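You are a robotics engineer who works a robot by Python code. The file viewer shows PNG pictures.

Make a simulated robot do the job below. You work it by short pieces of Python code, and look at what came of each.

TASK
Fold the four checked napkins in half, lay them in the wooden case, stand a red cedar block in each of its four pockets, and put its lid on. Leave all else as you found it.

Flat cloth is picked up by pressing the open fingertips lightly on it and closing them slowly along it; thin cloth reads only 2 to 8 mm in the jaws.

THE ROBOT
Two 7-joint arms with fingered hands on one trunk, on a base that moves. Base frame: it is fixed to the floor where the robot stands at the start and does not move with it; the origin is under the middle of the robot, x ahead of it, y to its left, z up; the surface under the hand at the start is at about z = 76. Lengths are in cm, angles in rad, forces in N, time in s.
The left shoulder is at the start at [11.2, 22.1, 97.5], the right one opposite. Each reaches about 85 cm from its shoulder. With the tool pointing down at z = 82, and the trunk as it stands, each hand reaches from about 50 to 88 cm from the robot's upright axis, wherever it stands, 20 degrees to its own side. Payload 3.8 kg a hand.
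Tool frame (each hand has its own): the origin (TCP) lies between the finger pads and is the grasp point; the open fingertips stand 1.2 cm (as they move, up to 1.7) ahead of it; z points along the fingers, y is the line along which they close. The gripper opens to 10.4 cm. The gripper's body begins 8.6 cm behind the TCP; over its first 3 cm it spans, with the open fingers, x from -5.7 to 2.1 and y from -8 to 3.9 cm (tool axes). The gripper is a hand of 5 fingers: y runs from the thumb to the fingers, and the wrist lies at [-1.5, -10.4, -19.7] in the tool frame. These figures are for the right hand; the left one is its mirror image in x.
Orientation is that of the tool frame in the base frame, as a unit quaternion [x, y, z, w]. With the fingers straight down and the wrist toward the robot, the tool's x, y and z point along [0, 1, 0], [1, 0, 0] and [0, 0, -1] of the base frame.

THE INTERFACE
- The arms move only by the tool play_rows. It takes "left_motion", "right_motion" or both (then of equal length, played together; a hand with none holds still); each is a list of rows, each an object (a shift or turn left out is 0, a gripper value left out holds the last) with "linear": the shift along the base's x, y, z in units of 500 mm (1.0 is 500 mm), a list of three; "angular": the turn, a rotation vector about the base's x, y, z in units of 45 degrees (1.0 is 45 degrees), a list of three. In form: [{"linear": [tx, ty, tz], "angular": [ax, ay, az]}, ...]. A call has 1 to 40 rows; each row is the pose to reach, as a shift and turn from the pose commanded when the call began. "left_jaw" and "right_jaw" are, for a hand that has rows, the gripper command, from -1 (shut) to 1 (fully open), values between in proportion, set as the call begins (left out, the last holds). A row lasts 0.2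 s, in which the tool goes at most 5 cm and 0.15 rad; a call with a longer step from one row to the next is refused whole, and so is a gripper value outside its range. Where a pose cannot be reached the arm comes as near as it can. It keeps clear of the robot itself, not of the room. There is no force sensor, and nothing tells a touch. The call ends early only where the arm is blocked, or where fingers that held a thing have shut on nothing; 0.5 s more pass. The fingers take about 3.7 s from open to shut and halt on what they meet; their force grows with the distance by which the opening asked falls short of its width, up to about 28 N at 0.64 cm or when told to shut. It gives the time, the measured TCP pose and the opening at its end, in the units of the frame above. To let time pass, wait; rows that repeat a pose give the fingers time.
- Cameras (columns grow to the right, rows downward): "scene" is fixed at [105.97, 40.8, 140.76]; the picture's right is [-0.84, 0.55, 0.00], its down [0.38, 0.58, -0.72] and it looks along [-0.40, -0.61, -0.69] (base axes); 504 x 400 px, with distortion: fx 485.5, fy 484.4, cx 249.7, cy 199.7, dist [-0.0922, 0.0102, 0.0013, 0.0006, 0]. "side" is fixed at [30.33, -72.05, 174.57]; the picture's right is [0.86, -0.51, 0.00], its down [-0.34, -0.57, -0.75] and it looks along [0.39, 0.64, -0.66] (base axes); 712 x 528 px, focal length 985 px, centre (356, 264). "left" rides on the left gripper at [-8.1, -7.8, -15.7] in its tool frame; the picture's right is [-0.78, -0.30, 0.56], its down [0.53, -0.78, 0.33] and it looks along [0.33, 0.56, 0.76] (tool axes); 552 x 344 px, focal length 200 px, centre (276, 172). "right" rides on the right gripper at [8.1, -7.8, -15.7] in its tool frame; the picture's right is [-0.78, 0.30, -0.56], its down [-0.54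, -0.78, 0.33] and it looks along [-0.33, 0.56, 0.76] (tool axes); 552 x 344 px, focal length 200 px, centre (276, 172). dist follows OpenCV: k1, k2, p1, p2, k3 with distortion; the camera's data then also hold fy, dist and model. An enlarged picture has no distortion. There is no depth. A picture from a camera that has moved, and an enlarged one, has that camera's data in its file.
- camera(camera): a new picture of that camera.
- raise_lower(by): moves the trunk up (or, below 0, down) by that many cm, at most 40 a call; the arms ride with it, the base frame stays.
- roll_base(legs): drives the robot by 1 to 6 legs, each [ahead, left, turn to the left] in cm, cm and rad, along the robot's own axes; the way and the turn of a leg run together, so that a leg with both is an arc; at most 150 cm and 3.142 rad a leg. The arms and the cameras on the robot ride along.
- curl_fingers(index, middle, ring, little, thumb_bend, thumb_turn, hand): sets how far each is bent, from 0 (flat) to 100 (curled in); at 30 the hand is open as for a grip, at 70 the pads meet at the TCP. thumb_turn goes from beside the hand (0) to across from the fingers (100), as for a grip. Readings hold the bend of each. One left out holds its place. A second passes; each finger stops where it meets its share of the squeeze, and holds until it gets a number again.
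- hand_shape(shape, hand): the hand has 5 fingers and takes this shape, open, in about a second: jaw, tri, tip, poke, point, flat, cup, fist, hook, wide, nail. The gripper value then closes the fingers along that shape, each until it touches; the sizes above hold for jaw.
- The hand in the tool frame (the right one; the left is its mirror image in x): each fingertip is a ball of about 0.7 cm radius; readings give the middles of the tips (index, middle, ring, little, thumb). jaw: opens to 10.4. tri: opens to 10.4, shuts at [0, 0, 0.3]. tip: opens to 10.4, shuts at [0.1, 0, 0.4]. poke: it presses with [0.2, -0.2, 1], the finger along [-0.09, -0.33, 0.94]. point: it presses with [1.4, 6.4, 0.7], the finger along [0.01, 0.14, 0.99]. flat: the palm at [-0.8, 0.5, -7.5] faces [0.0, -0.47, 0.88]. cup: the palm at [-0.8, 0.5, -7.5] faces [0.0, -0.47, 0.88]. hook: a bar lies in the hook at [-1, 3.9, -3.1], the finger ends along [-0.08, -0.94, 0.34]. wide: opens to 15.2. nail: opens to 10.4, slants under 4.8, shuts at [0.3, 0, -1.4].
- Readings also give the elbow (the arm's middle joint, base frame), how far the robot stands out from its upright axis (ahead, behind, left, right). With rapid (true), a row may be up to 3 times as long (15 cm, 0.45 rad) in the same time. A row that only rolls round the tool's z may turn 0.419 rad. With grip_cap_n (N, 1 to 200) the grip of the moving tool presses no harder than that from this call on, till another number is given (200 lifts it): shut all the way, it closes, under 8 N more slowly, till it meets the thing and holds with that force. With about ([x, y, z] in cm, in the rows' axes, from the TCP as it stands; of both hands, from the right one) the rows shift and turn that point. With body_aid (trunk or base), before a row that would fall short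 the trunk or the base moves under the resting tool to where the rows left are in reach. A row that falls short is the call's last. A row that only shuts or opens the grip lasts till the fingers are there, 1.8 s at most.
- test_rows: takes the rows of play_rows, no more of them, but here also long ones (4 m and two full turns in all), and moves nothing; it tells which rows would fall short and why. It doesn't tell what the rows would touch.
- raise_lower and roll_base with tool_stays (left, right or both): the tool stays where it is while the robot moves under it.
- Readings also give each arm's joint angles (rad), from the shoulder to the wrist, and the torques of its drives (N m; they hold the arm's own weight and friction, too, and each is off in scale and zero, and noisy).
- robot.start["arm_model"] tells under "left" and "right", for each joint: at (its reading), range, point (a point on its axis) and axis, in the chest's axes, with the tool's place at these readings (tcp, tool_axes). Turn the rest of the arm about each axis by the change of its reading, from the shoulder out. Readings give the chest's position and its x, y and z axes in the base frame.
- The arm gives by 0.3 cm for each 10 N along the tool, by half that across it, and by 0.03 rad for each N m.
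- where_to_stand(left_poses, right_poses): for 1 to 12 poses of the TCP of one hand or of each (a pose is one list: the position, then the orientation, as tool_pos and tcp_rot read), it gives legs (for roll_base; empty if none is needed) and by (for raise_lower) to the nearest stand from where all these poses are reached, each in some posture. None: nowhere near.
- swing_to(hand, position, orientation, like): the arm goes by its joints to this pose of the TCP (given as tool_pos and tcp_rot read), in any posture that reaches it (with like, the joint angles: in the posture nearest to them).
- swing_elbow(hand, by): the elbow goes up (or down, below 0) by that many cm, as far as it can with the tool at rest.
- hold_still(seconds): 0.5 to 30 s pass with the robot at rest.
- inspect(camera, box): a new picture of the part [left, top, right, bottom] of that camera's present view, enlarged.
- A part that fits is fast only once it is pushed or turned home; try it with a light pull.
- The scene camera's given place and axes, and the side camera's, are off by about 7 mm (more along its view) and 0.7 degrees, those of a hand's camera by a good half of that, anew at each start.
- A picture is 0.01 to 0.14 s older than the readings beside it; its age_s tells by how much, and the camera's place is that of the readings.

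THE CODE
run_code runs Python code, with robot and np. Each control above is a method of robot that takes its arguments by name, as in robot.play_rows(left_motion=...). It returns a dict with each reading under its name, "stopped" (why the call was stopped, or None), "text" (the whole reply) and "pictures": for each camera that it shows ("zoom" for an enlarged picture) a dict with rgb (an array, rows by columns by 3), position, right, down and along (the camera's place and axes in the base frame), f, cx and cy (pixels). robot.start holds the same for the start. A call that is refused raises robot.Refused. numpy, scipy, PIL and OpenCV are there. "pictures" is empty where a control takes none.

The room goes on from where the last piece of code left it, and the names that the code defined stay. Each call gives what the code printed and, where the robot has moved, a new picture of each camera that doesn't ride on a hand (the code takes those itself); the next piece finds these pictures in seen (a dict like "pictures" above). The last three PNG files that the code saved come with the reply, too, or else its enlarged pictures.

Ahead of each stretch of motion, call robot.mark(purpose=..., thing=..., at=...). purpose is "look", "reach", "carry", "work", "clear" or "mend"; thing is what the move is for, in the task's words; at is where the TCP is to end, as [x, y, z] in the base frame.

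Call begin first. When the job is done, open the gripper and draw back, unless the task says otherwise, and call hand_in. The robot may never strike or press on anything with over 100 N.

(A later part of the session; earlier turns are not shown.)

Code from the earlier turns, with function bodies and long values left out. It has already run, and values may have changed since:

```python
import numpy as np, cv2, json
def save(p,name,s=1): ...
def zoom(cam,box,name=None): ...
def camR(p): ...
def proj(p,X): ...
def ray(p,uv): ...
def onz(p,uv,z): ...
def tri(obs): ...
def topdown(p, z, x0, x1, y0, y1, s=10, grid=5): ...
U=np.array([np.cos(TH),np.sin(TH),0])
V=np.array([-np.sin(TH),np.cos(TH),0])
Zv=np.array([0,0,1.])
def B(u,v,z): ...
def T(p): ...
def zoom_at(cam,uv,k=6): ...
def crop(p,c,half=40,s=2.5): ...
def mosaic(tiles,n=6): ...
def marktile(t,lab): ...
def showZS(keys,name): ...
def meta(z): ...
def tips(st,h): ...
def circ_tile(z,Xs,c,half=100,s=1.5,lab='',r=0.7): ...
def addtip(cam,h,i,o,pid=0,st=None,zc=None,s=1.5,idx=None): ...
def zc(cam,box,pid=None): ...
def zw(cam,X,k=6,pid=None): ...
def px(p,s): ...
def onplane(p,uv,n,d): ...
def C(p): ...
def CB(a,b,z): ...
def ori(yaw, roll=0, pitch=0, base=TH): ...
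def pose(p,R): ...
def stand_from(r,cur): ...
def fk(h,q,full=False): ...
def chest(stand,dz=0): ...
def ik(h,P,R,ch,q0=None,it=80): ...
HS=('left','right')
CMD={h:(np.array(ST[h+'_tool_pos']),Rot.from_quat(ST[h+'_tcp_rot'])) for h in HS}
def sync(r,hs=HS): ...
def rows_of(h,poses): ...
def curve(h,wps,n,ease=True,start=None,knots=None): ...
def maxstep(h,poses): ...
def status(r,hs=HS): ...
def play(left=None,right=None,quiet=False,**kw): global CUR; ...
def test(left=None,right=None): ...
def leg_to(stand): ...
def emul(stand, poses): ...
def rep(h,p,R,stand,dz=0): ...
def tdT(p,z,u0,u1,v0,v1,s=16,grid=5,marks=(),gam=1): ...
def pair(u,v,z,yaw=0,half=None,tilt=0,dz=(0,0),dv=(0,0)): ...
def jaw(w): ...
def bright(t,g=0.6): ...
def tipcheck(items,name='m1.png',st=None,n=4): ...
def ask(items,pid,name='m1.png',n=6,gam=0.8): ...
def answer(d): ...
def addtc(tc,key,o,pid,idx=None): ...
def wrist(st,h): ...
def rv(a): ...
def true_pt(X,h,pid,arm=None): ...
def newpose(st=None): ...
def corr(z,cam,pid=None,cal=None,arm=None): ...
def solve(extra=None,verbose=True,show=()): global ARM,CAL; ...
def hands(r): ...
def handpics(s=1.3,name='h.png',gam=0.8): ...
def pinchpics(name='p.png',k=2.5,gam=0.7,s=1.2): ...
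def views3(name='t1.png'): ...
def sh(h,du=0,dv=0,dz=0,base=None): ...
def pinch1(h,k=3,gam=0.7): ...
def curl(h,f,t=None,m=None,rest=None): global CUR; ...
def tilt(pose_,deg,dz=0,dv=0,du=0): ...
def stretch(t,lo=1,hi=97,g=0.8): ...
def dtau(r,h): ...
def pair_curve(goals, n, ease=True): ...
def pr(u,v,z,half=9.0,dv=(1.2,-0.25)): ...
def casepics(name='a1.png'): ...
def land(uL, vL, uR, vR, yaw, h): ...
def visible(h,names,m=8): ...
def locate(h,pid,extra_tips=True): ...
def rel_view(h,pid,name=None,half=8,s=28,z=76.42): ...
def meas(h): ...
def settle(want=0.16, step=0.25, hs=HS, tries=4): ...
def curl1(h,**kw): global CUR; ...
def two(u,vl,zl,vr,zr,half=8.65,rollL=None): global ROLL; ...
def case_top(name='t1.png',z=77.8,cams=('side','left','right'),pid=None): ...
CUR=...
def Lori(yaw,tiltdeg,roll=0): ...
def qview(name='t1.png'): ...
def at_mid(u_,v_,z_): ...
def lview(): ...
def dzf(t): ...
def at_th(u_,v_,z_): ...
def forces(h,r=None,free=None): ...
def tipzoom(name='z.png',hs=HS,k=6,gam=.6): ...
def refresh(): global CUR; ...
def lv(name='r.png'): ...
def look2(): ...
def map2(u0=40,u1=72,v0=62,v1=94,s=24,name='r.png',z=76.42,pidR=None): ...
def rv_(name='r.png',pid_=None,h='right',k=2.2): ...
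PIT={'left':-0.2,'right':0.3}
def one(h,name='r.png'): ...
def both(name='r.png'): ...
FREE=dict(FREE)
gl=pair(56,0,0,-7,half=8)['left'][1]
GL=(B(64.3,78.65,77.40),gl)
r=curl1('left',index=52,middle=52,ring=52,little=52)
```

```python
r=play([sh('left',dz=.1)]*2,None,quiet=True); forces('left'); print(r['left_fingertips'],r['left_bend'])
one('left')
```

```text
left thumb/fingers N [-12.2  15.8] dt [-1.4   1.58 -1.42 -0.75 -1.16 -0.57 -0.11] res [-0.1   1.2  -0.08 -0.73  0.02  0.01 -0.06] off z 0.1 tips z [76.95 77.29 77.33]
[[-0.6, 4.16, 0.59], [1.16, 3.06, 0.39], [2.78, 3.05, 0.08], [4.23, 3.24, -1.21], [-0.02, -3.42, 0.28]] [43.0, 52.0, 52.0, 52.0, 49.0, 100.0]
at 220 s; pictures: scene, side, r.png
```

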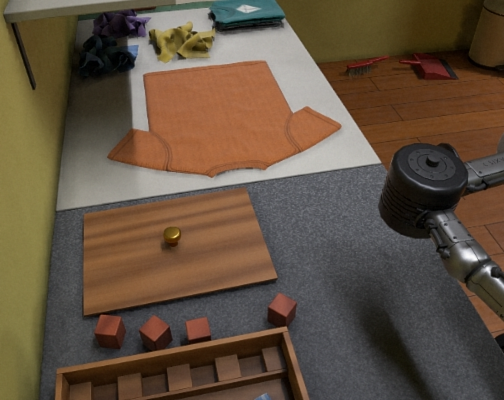

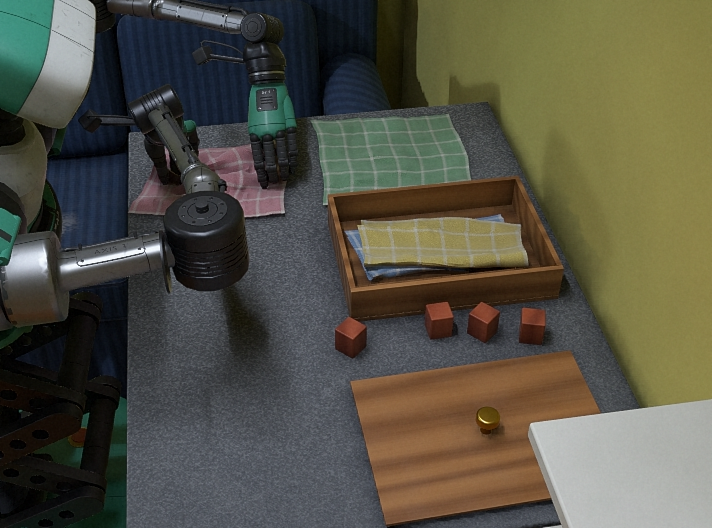

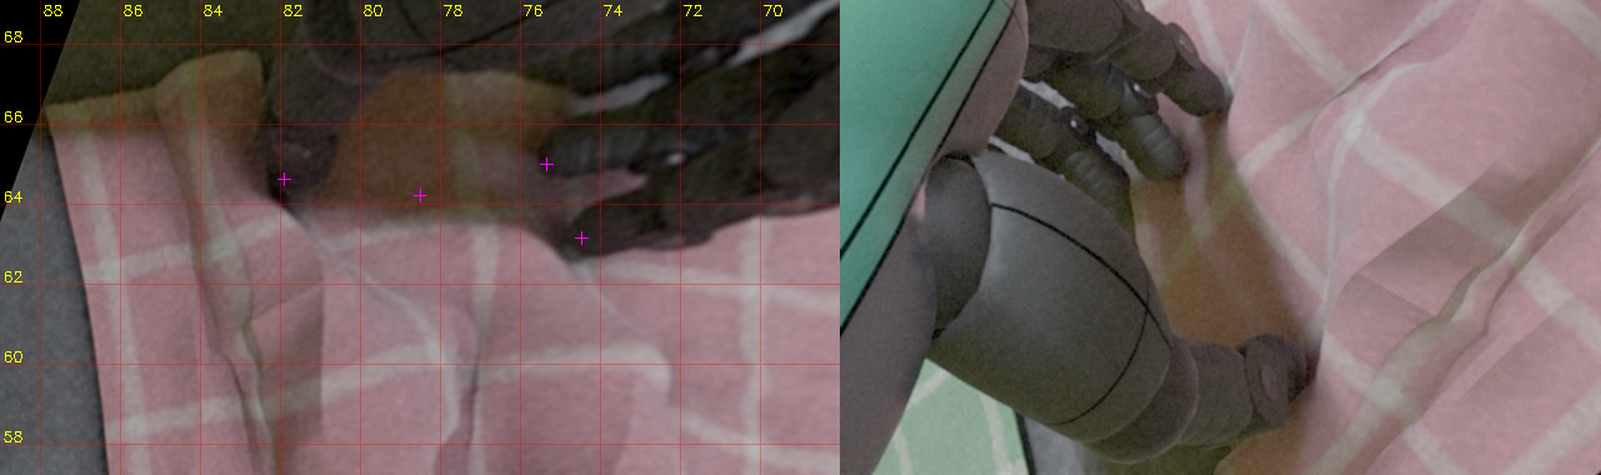

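```python
r=play([sh('left',dz=.07)]*2,None,quiet=True); forces('left'); print(r['left_fingertips'],r['left_bend'])
r=curl1('left',index=64,middle=62,ring=62,little=62); forces('left')
one('left')
```

```text
left thumb/fingers N [-7.2  8.8] dt [-0.42  0.42 -0.73 -0.22 -0.57 -0.32  0.  ] res [ 0.16  0.22 -0.12 -0.21  0.02 -0.03  0.02] off z -0.02 tips z [77.16 77.22 77.3 ]
[[-0.62, 3.0, 0.32], [1.16, 3.06, 0.39], [2.78, 3.05, 0.08], [4.23, 3.24, -1.21], [-0.02, -3.42, 0.28]] [53.0, 52.0, 52.0, 52.0, 51.0, 100.0]
curl left {'index': 64, 'middle': 62, 'ring': 62, 'little': 62} t 222.3 None off [ 0.06 -0.2   0.29] w 4.51 [[-0.81, 2.59, 0.69], [1.1, 1.78, 0.41], [2.74, 1.81, 0.13], [4.23, 2.02, -1.14], [-0.02, -3.42, 0.28]] [52.0, 62.0, 62.0, 62.0, 53.0, 100.0]
   left thumb/fingers N [-16.  25.] dt [-3.16  1.65 -3.48 -0.69 -1.45 -1.47 -0.11] res [ 0.05  1.38 -0.24 -0.65  0.33 -0.61 -0.01] off z 0.29 tips z [77.11 77.53 77.59]
at 222 s; pictures: scene, side, r.png
```

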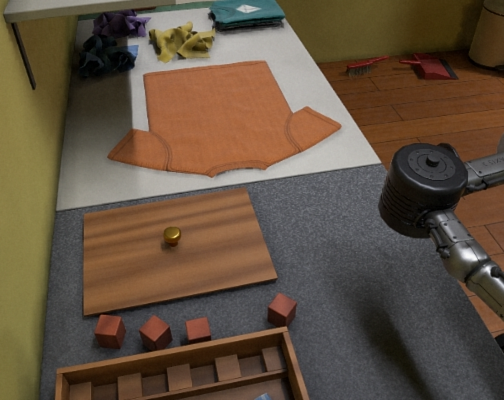

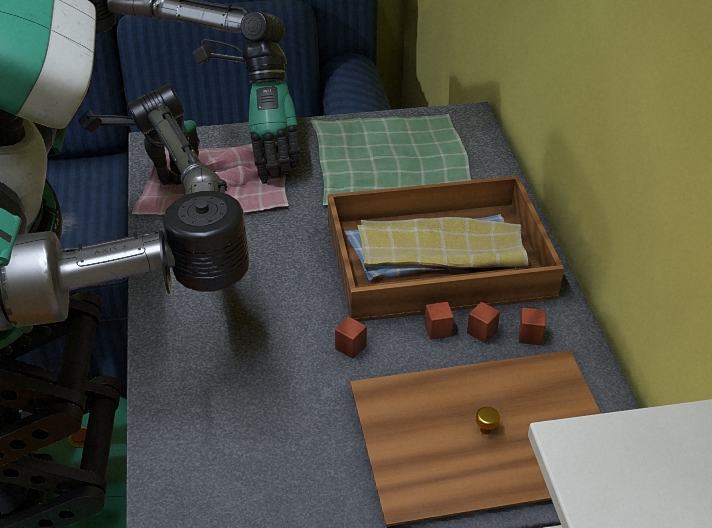

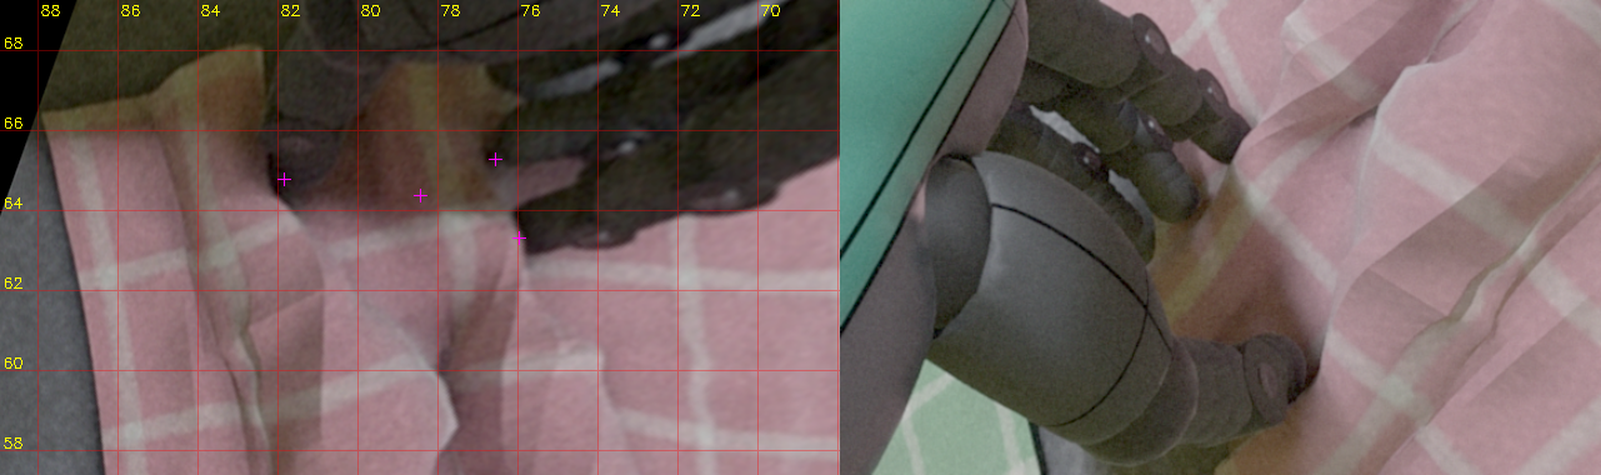

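```python
r=play([sh('left',dz=.14)]*2,None,quiet=True); forces('left'); print(r['left_fingertips'],r['left_bend'])
one('left')
```

```text
left thumb/fingers N [-16.7  21.9] dt [-1.68  0.92 -2.05 -0.55 -1.23 -0.94 -0.08] res [ 0.16  0.57 -0.17 -0.54  0.15 -0.28 -0.  ] off z 0.16 tips z [77.15 77.53 77.61]
[[-0.88, 2.45, 0.64], [1.1, 1.78, 0.41], [2.74, 1.81, 0.13], [4.23, 2.02, -1.14], [-0.02, -3.42, 0.28]] [54.0, 62.0, 62.0, 62.0, 53.0, 100.0]
at 223 s; pictures: scene, side, r.png
```

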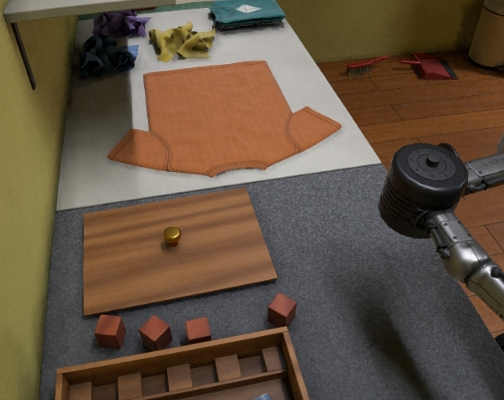

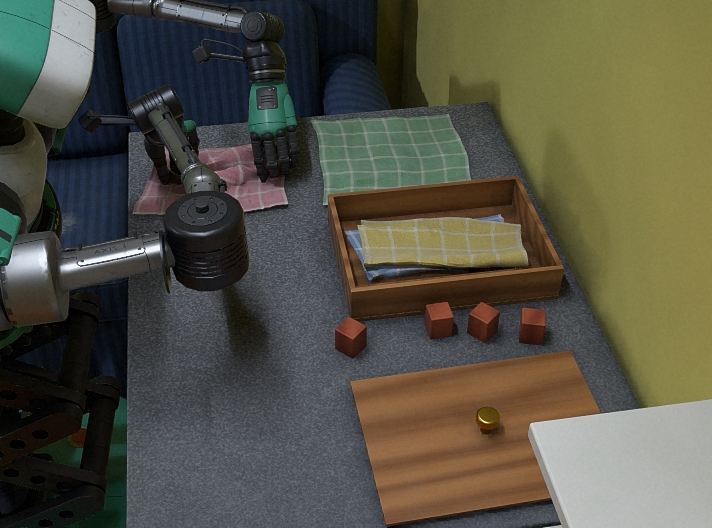

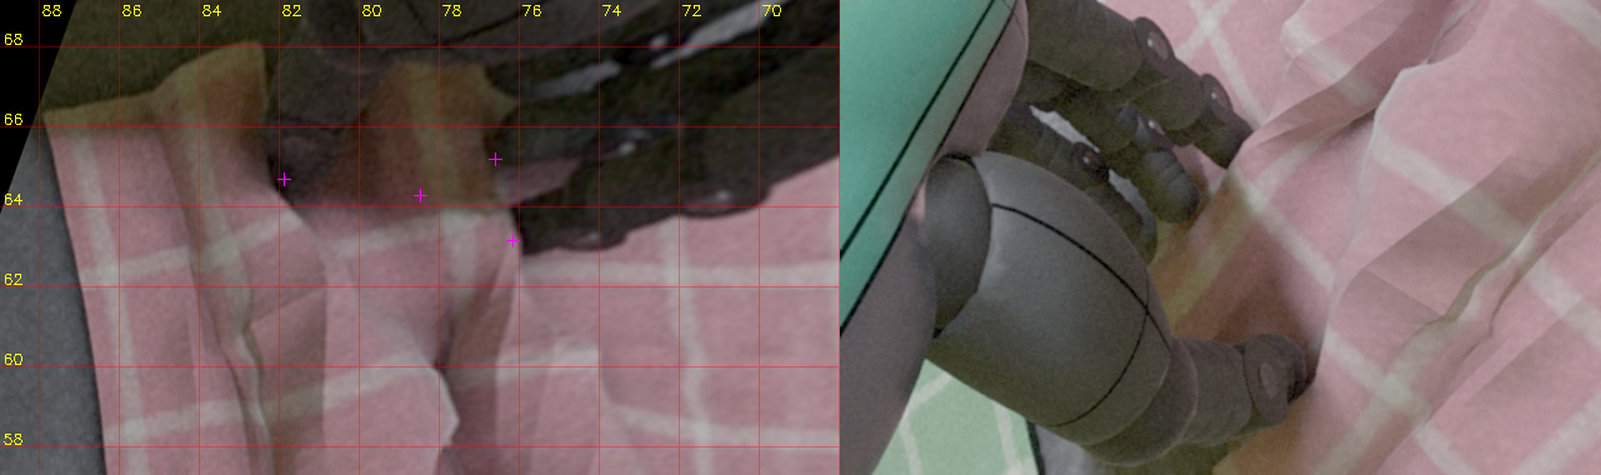

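```python
r=curl1('left',index=55); 
PIT['left']=-1.0; gl=pair(56,0,0,-7,half=8)['left'][1]
r=play([(B(64.3,78.6,77.42),gl)]*2,None,quiet=True); forces('left'); print(r['left_fingertips'],r['left_bend'])
r=curl1('left',thumb_bend=66); forces('left')
one('left')
```

```text
curl left {'index': 55} t 223.8 None off [-0.07  0.01 -0.02] w 4.65 [[-0.6, 2.7, 0.53], [1.1, 1.78, 0.41], [2.74, 1.81, 0.13], [4.23, 2.02, -1.14], [-0.02, -3.42, 0.28]] [54.0, 62.0, 62.0, 62.0, 53.0, 100.0]
   left thumb/fingers N [-2.3  5.8] dt [-1.2  -0.12 -1.23 -0.24 -0.62 -0.03 -0.03] res [ 0.06 -0.12  0.02 -0.21 -0.1   0.2  -0.  ] off z 0.11 tips z [77.12 77.23 77.19]
[[-0.67, 2.68, 0.41], [1.1, 1.78, 0.41], [2.74, 1.81, 0.13], [4.23, 2.02, -1.14], [-0.02, -3.42, 0.28]] [55.0, 62.0, 62.0, 62.0, 53.0, 100.0]
curl left {'thumb_bend': 66} t 226.0 None off [0.08 0.01 0.08] w 2.07 [[-0.68, 2.6, 0.29], [1.1, 1.78, 0.41], [2.74, 1.81, 0.13], [4.23, 2.02, -1.14], [-0.29, -1.0, 0.24]] [56.0, 62.0, 62.0, 62.0, 64.0, 100.0]
   left thumb/fingers N [ 5.3 -1.5] dt [-1.72  0.34 -1.42  0.39 -0.11 -0.4  -0.01] res [-0.39  0.5  -0.11  0.43  0.19 -0.29  0.02] off z 0.08 tips z [77.2  77.2  77.22]
at 227 s; pictures: scene, side, r.png
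```

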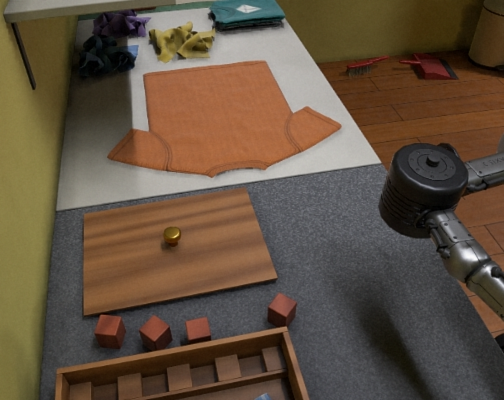

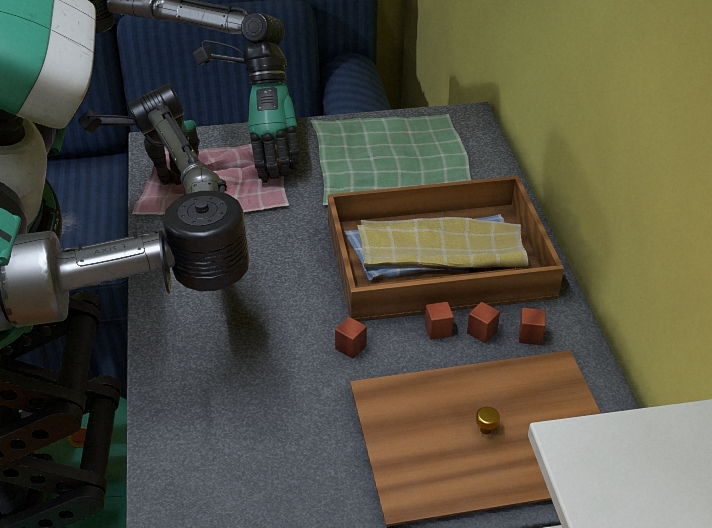

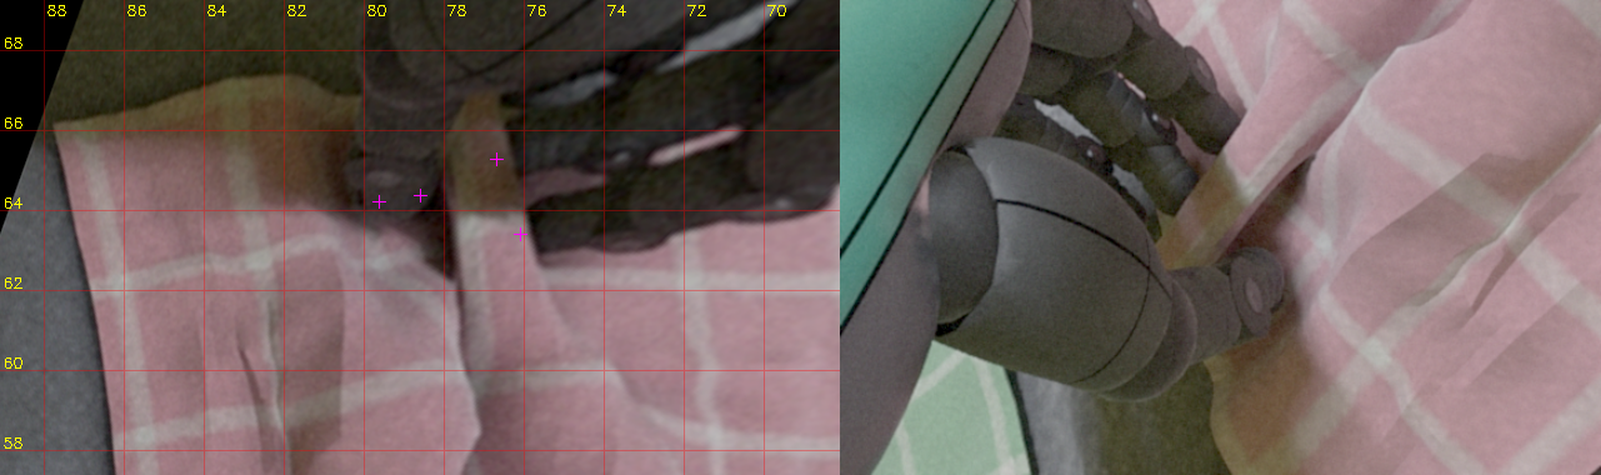

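```python
r=play([sh('left',dz=.2)],None,quiet=True)
r=curl('left',73,74,m=70,rest=66); forces('left')
one('left','p.png')
robot.mark(purpose='work',thing='pink napkin',at=list(B(64.5,78.5,83)))
gL=sh('left',dz=5.5,du=0.2); gR=sh('right',dz=5.5,du=-0.2)
r=play(curve('left',[gL],5),curve('right',[gR],5)); hands(r)
look2()
```

```text
curl left 73 t 228.5 None off [-0.02  0.01 -0.01] w 0.0 [[-0.72, 1.07, 0.32], [1.16, 0.77, 0.37], [2.78, 1.25, 0.13], [4.16, 1.44, -1.17], [-0.39, -0.39, 0.22]] [68.0, 69.0, 65.0, 66.0, 72.0, 100.0] [8.17, 5.21, 6.33, 1.25, 0.64, 0.36, -0.1]
   left thumb/fingers N [-17.2  17.8] dt [-0.18  0.18 -0.36  0.11 -0.24 -0.19  0.01] res [ 0.15  0.08 -0.02  0.12 -0.02  0.   -0.04] off z -0.01 tips z [77.26 77.33 77.36]
t 230.1 stopped None base [15.1 56.1] -6.8 chest z 98.98
left at [64.51 78.63 83.06] off [ 0.01  0.03 -0.06] [ 0.1 -0.  -0.1] w 0.0 q [1.504, 1.48, -0.967, 1.96, 2.164, -1.386, -1.134] elb [ 37. 105.  97.]
right at [48.08 78.73 82.82] off [0.08 0.13 0.06] [ 0.1 -0.2  0.1] w 0.0 q [2.068, -0.096, -1.511, 1.805, 1.463, -0.958, 0.4] elb [ 53.  35. 101.]
left [[-0.71, 0.94, 0.33], [1.16, 0.73, 0.37], [2.78, 1.25, 0.13], [4.16, 1.44, -1.17], [-0.25, -0.52, 0.2]] [70.0, 70.0, 65.0, 66.0, 72.0, 100.0] [8.79, 4.27, 6.64, 0.59, 0.81, 0.54, -0.06]
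right [[0.69, 0.81, 0.32], [-1.12, 0.75, 0.35], [-2.8, 1.25, -0.03], [-4.26, 1.47, -1.2], [0.44, -0.72, 0.21]] [70.0, 70.0, 66.0, 66.0, 68.0, 100.0] [10.39, 1.74, 8.67, -0.81, -0.25, 0.71, -0.06]
at 230 s; pictures: scene, side, p.png, r.png, s.png
```

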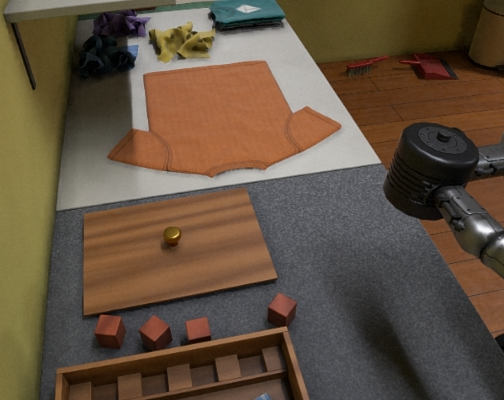

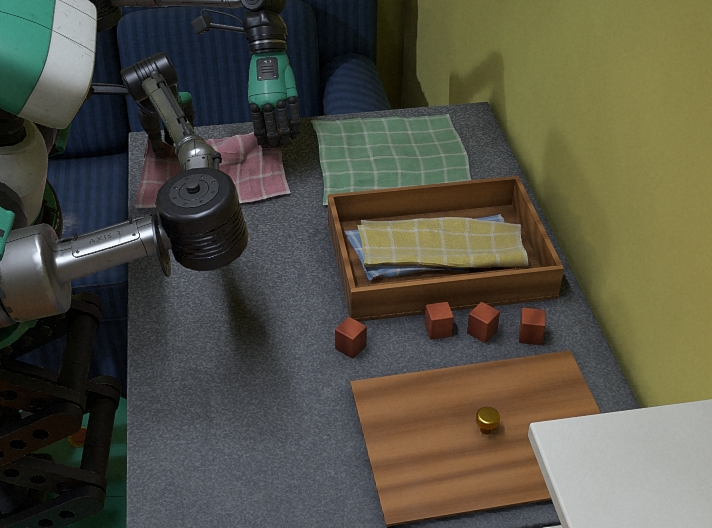

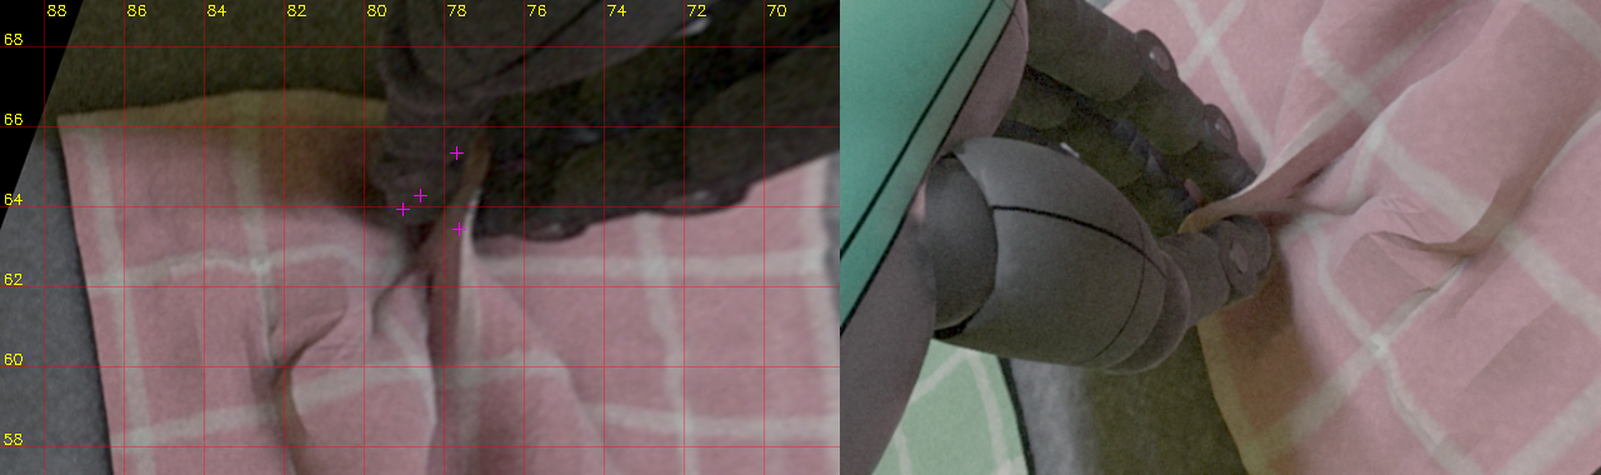

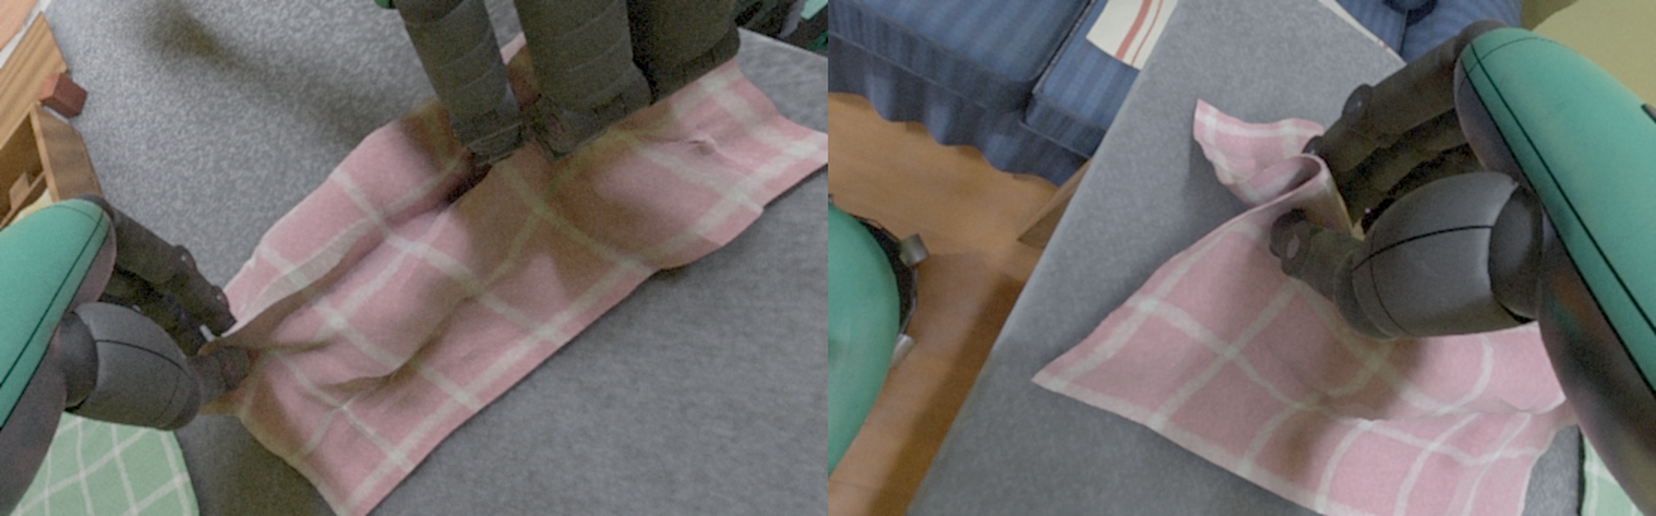

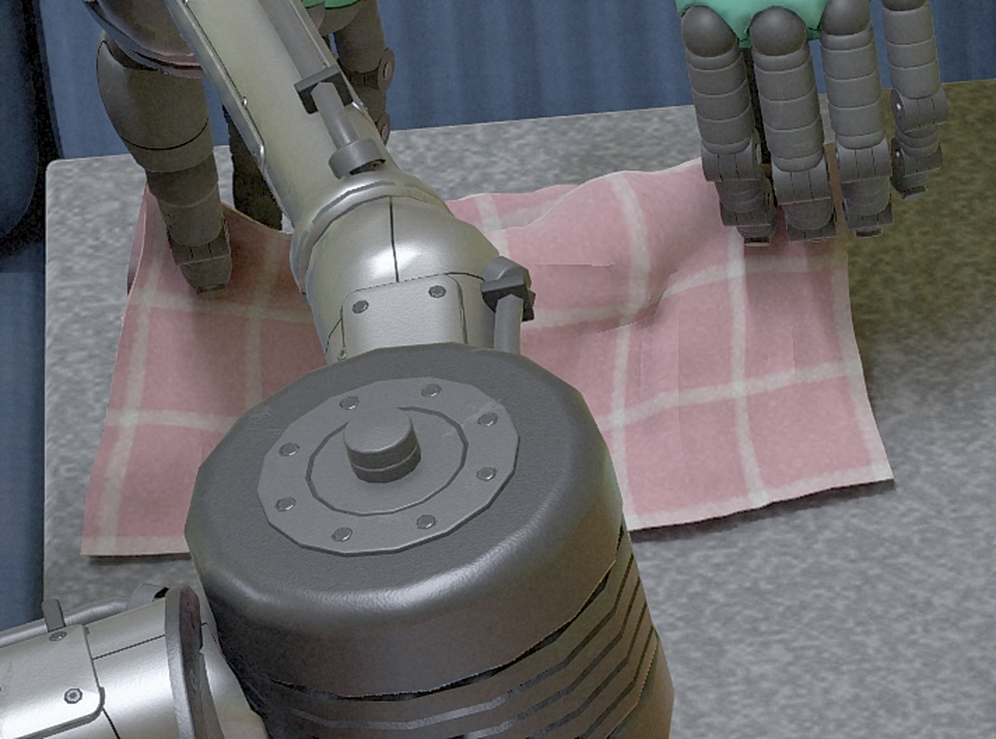

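```python
PIT={'left':-0.6,'right':0.8}
g=pair(58.5,77,91.0,0,half=8.65,dz=(0,-0.2))
robot.mark(purpose='work',thing='pink napkin',at=list(g['left'][0]))
g0=pair(56.5,78.5,87.5,-2,half=8.55,dz=(0,-0.25))
L,R_=pair_curve([g0,g],6)
r=play(L,R_); hands(r)
def look3():
    ims=[bright(np.asarray(robot.camera(camera=h)['pictures'][h]['rgb']),.55) for h in HS]
    save(np.hstack(ims),'r.png',1.5)
    c=(np.array(CUR['left_tool_pos'])+CUR['right_tool_pos'])/2-4*Zv
    z3=bright(np.asarray(zw('side',c,3)['rgb']),.55); save(z3,'s.png',1.4)
look3()
```

```text
t 232.0 stopped None base [15.1 56.1] -6.8 chest z 98.96
left at [67.13 77.03 90.89] off [-0.02  0.03 -0.11] [-0.1 -0.2 -0.2] w 0.0 q [1.737, 1.333, -0.963, 1.854, 2.121, -1.51, -0.876] elb [ 41. 103.  97.]
right at [49.83 77.15 90.87] off [-0.02  0.15  0.07] [ 0.1 -0.1 -0.2] w 0.0 q [2.339, -0.031, -1.494, 1.703, 1.92, -0.916, 0.087] elb [ 51.  33. 109.]
left [[-0.65, 0.83, 0.3], [1.16, 0.73, 0.37], [2.78, 1.25, 0.13], [4.16, 1.44, -1.17], [-0.34, -0.64, 0.17]] [70.0, 70.0, 65.0, 66.0, 72.0, 100.0] [10.52, 2.95, 6.86, 0.74, 0.84, 0.68, -0.07]
right [[0.69, 0.81, 0.32], [-1.12, 0.75, 0.35], [-2.8, 1.25, -0.03], [-4.26, 1.47, -1.2], [0.44, -0.72, 0.21]] [70.0, 70.0, 66.0, 66.0, 68.0, 100.0] [11.05, 3.01, 7.78, -3.41, -0.02, 0.79, -0.06]
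at 233 s; pictures: scene, side, r.png, s.png
```

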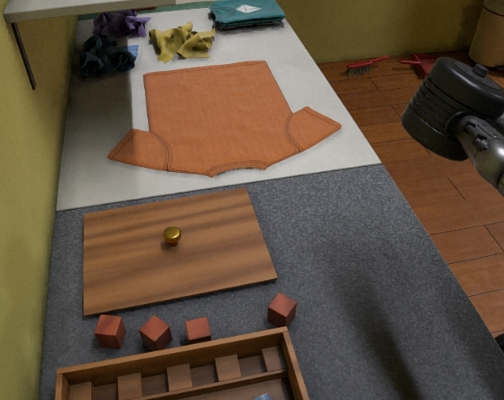

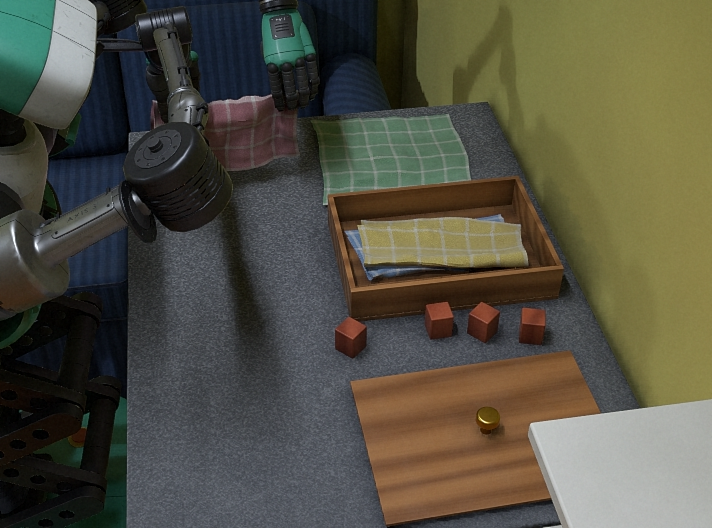

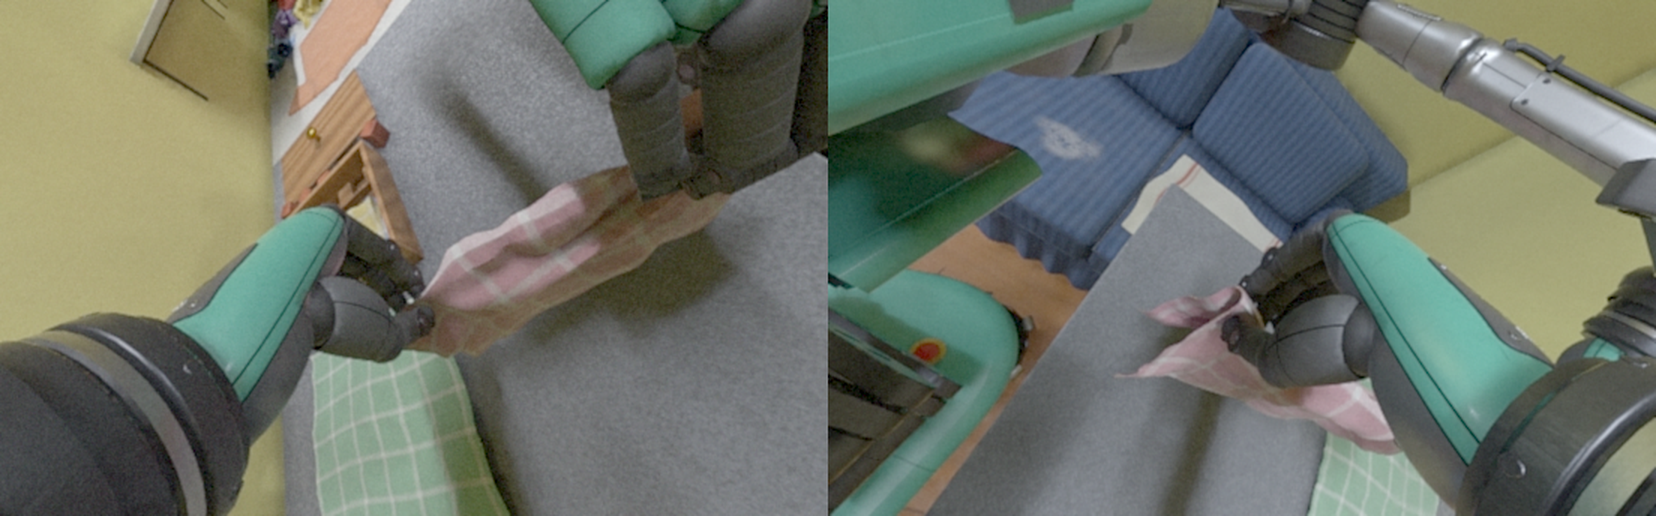

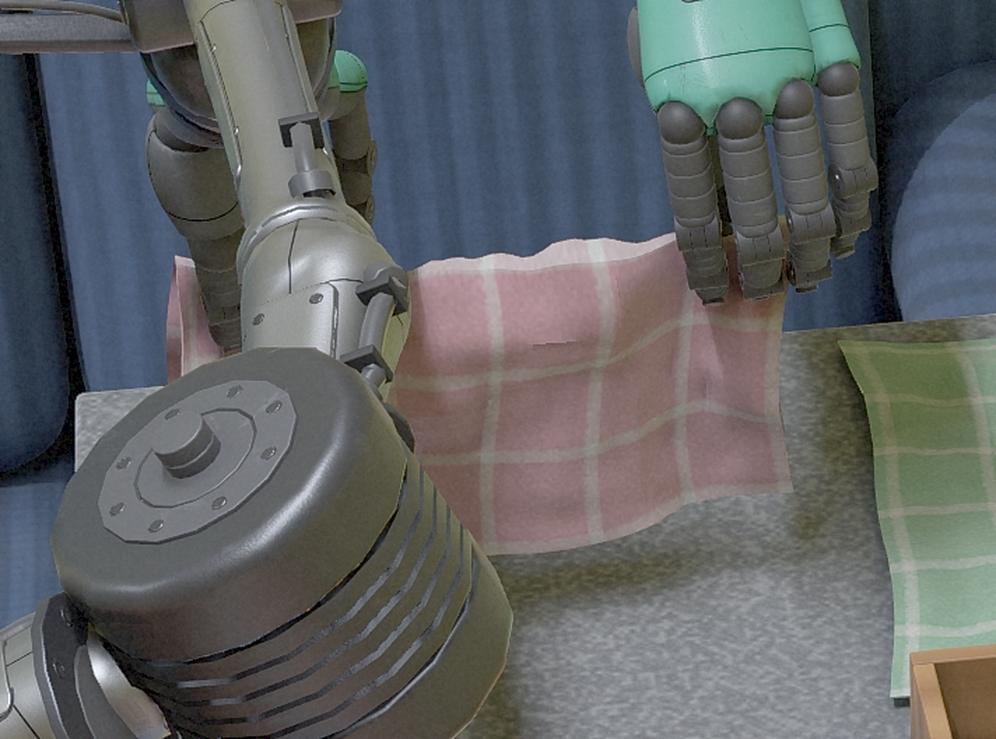

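```python
b=robot.camera(camera='left')['pictures']['left']
zl=corr(zoom_at('left',proj(b,B(59,77,88)),2.0),'left')
b=robot.camera(camera='right')['pictures']['right']
zr=corr(zoom_at('right',proj(b,B(52,77,85)),2.2),'right')
save(np.hstack([bright(np.asarray(z['rgb']),.5) for z in(zl,zr)]),'r.png',1.5)
def vplane(p,v,u0,u1,z0,z1,s=24,gam=.6):
    us=u0+(np.arange(int((u1-u0)*s))+.5)/s; zs=z1-(np.arange(int((z1-z0)*s))+.5)/s
    Uu,Zz=np.meshgrid(us,zs); P=Uu[...,None]*U+v*V+Zz[...,None]*Zv
    uv=proj(p,P).astype(np.float32); im=cv2.remap(np.ascontiguousarray(p['rgb']).astype(np.uint8),uv[...,0],uv[...,1],cv2.INTER_CUBIC); im=bright(im,gam); ov=im.copy()
    for x in np.arange(np.ceil(u0/2)*2,u1,2): cv2.line(ov,(int((x-u0)*s),0),(int((x-u0)*s),im.shape[0]),(255,0,0),1)
    for y in np.arange(np.ceil(z0/2)*2,z1,2): cv2.line(ov,(0,int((z1-y)*s)),(im.shape[1],int((z1-y)*s)),(255,0,0),1)
    im=cv2.addWeighted(im,.65,ov,.35,0)
    for x in np.arange(np.ceil(u0/2)*2,u1,2): cv2.putText(im,'%g'%x,(int((x-u0)*s)+2,12),0,.4,(255,255,0),1)
    for y in np.arange(np.ceil(z0/2)*2,z1,2): cv2.putText(im,'%g'%y,(2,int((z1-y)*s)-2),0,.4,(255,255,0),1)
    return im
c=(np.array(CUR['left_tool_pos'])+CUR['right_tool_pos'])/2-4*Zv
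save(vplane(zw('side',c,3),76.3,44,74,76,98),'s.png',1.3)
```

```text
at 233 s; pictures: r.png, s.png
```

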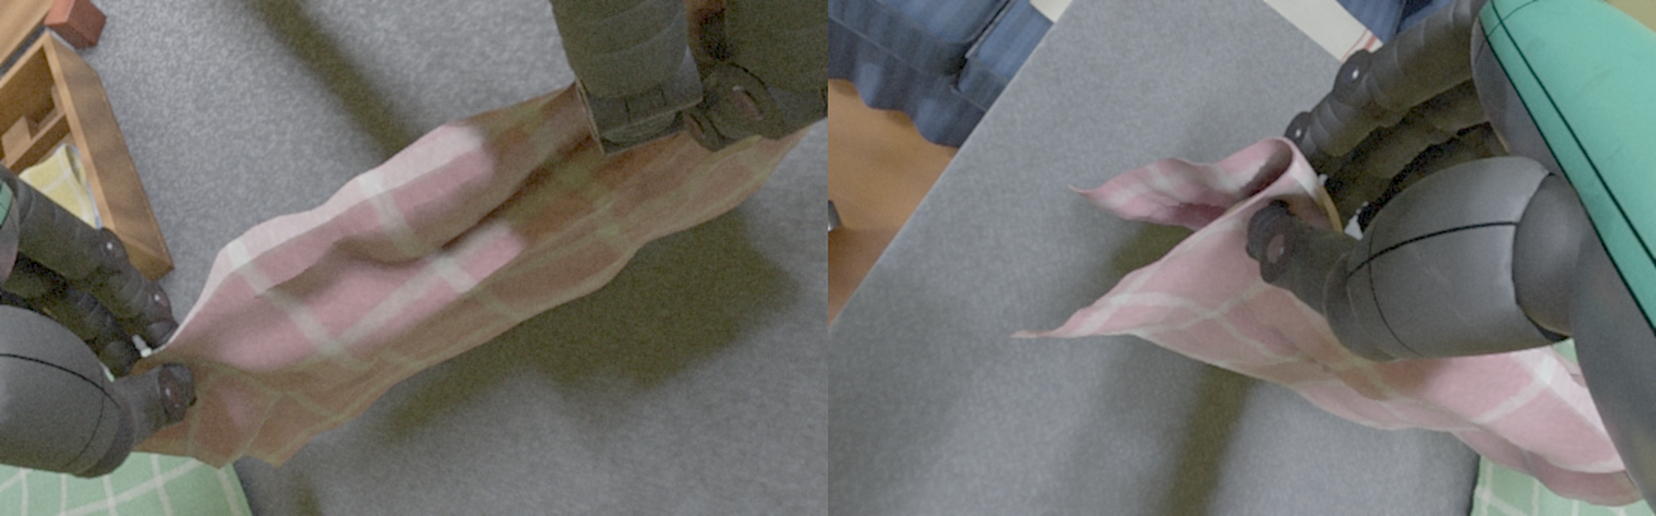

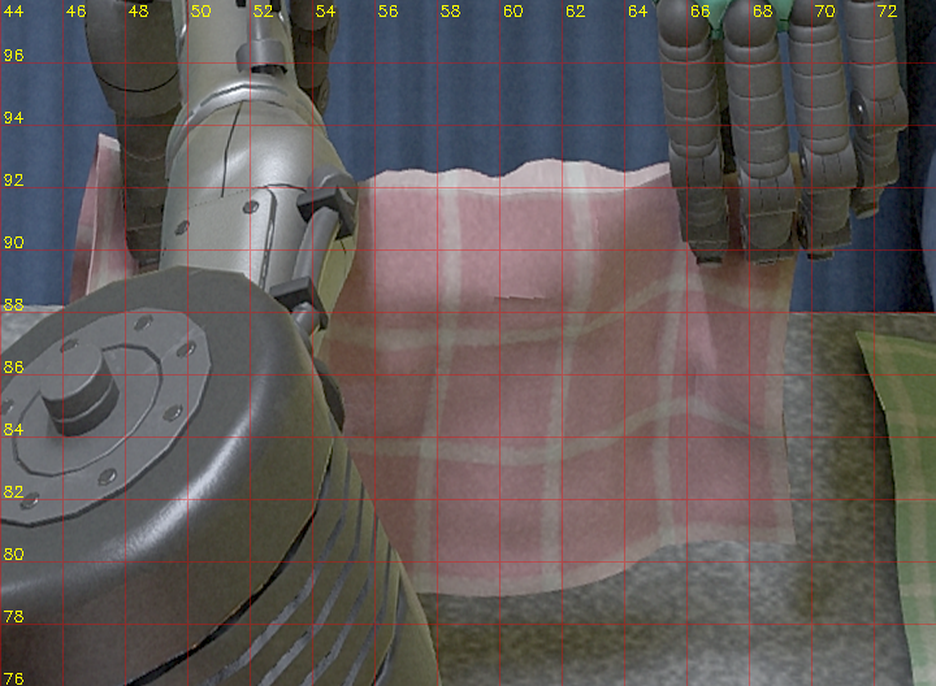

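```python
ROLL={'left':25,'right':-4}; PIT={'left':0,'right':0}
gA=two(87.3,68.0,90.5,68.0,90.5,half=9.15)
keep=dict(ROLL); ROLL={'left':10,'right':-1}; gM=pair(70,74.5,92,0,half=9.05,dz=(0,-.3)); ROLL=keep
L,R_=pair_curve([gM,gA],14)
print(test(L,R_))
sv=dict(CMD)
path=[(62.5,88.6),(59,86.7),(55.6,84.6),(52.4,82.7),(50.2,81.0)]
CMD['left'],CMD['right']=gA['left'],gA['right']
L2,R2=pair_curve([two(87.3,v,z,v,z,half=9.15) for v,z in path],14)
CMD.update(sv)
print(test(L+L2,R_+R2))
```

```text
every row is in reach
left fingertips at the last pose, as now bent (base frame): [[113.4, 29.4, 89.9], [115.0, 28.8, 90.5], [116.1, 27.8, 91.5], [116.7, 27.4, 93.3], [114.2, 30.5, 90.1]]
right fingertips at the last pose, as now bent (base frame): [[96.7, 37.2, 89.8], [98.3, 36.4, 89.9], [100.1, 36.4, 90.4], [101.5, 36.1, 91.7], [96.4, 35.7, 90.0]]
left hand would fall short: row 26, 27, 28 (row 26: the arm is stretched; short by 0.7 cm and 0.0 rad; no clear posture reaches the last pose from here; it does with the base 10.0 cm ahead and 0.0 to the left; it does with the tool turned by [0.175, -0.471, 0.157] rad about the base axes; with body_aid the robot looks for a place from which the rows are in reach)
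left fingertips at the last pose, as now bent (base frame): [[107.1, 12.7, 80.4], [108.7, 12.2, 81.0], [109.8, 11.1, 82.0], [110.5, 10.7, 83.8], [108.0, 13.9, 80.6]]
right fingertips at the last pose, as now bent (base frame): [[90.4, 20.5, 80.3], [92.1, 19.8, 80.4], [93.9, 19.7, 80.9], [95.3, 19.4, 82.2], [90.2, 19.0, 80.5]]
at 233 s; pictures: scene, side
```

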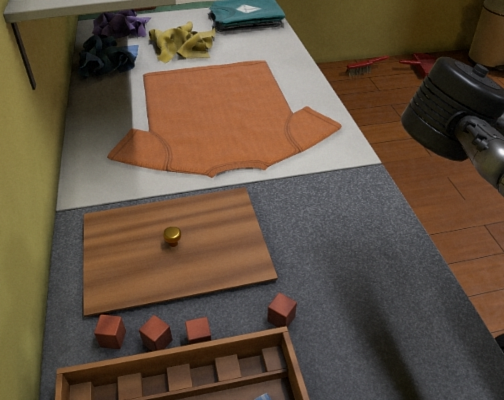

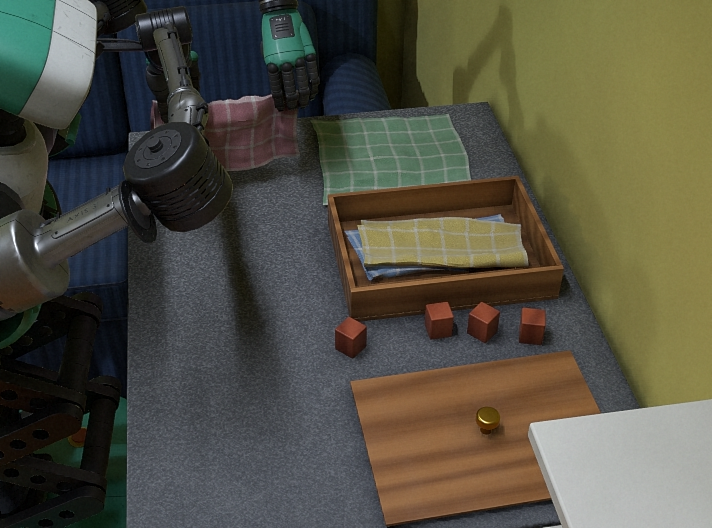

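```python
def plan(uc,rl,half=9.15,path=path):
    global ROLL
    ROLL={'left':rl,'right':-4}
    gA=two(uc,68.0,90.5,68.0,90.5,half=half)
    keep=dict(ROLL); ROLL={'left':10,'right':-1}; gM=pair(70,74.5,92,0,half=9.05,dz=(0,-.3)); ROLL=keep
    L,R_=pair_curve([gM,gA],14); sv=dict(CMD)
    CMD['left'],CMD['right']=gA['left'],gA['right']
    L2,R2=pair_curve([two(uc,v,z,v,z,half=half) for v,z in path],14); CMD.update(sv)
    return L,R_,L2,R2
for uc,rl in((86.7,25),(86.7,28),(87,30),(86.4,27)):
    L,R_,L2,R2=plan(uc,rl); print(uc,rl,test(L+L2,R_+R2)[:130].split('\n')[0])
```

```text
86.7 25 every row is in reach
86.7 28 every row is in reach
87 30 every row is in reach
86.4 27 every row is in reach
at 233 s; pictures: scene, side
```

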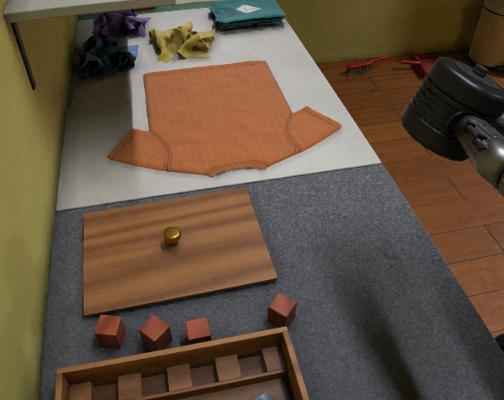

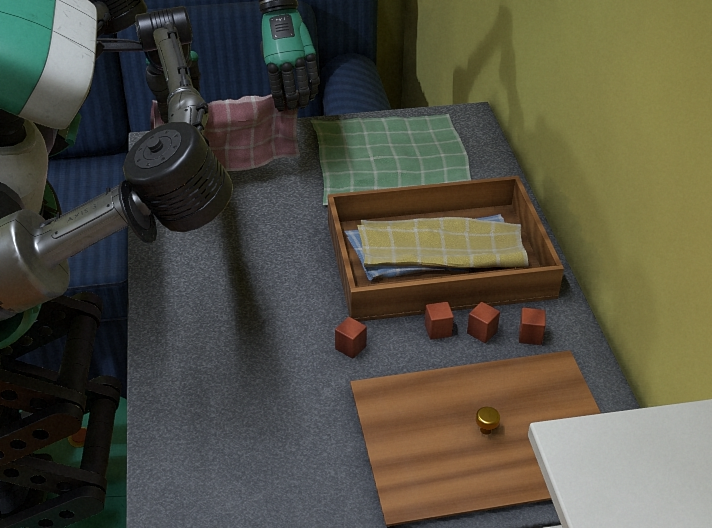

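```python
L,R_,L2,R2=plan(86.7,26)
robot.mark(purpose='carry',thing='pink napkin',at=list(L2[-1][0]))
r=play(L,R_); hands(r)
c=(np.array(CUR['left_tool_pos'])+CUR['right_tool_pos'])/2-4*Zv
zs=zw('side',c,3)
b=robot.camera(camera='left')['pictures']['left']
zl=corr(zoom_at('left',proj(b,c+2*Zv),1.6),'left')
b=robot.camera(camera='right')['pictures']['right']
zr=corr(zoom_at('right',proj(b,c-B(6,0,1)),1.8),'right')
save(np.hstack([bright(np.asarray(z['rgb']),.5) for z in(zl,zr)]),'r.png',1.5)
save(vplane(zs,67.3,70,104,76,98),'s.png',1.3)
```

```text
t 236.0 stopped None base [15.1 56.1] -6.8 chest z 99.05
left at [95.81 67.96 90.39] off [-0.04 -0.04 -0.11] [ 0.2 -0.2  0. ] w 0.0 q [1.955, 0.431, -1.03, 0.623, 1.667, -1.344, -1.477] elb [ 57.  83. 100.]
right at [77.64 67.8  90.1 ] off [ 0.09  0.   -0.05] [0.1 0.3 0.1] w 0.0 q [2.112, -0.188, -1.408, 0.66, 2.004, -1.293, -0.848] elb [ 52.  38. 103.]
left [[-0.65, 0.83, 0.3], [1.16, 0.73, 0.37], [2.78, 1.25, 0.13], [4.16, 1.44, -1.17], [-0.34, -0.64, 0.17]] [70.0, 70.0, 65.0, 66.0, 72.0, 100.0] [19.27, 1.46, 3.65, 3.82, 0.6, 1.25, -0.16]
right [[0.7, 0.71, 0.33], [-1.12, 0.75, 0.35], [-2.8, 1.25, -0.03], [-4.26, 1.47, -1.2], [0.44, -0.72, 0.21]] [70.0, 70.0, 66.0, 66.0, 68.0, 100.0] [16.45, 0.8, 5.59, 0.83, 0.68, 0.33, 0.03]
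at 237 s; pictures: scene, side, r.png, s.png
```

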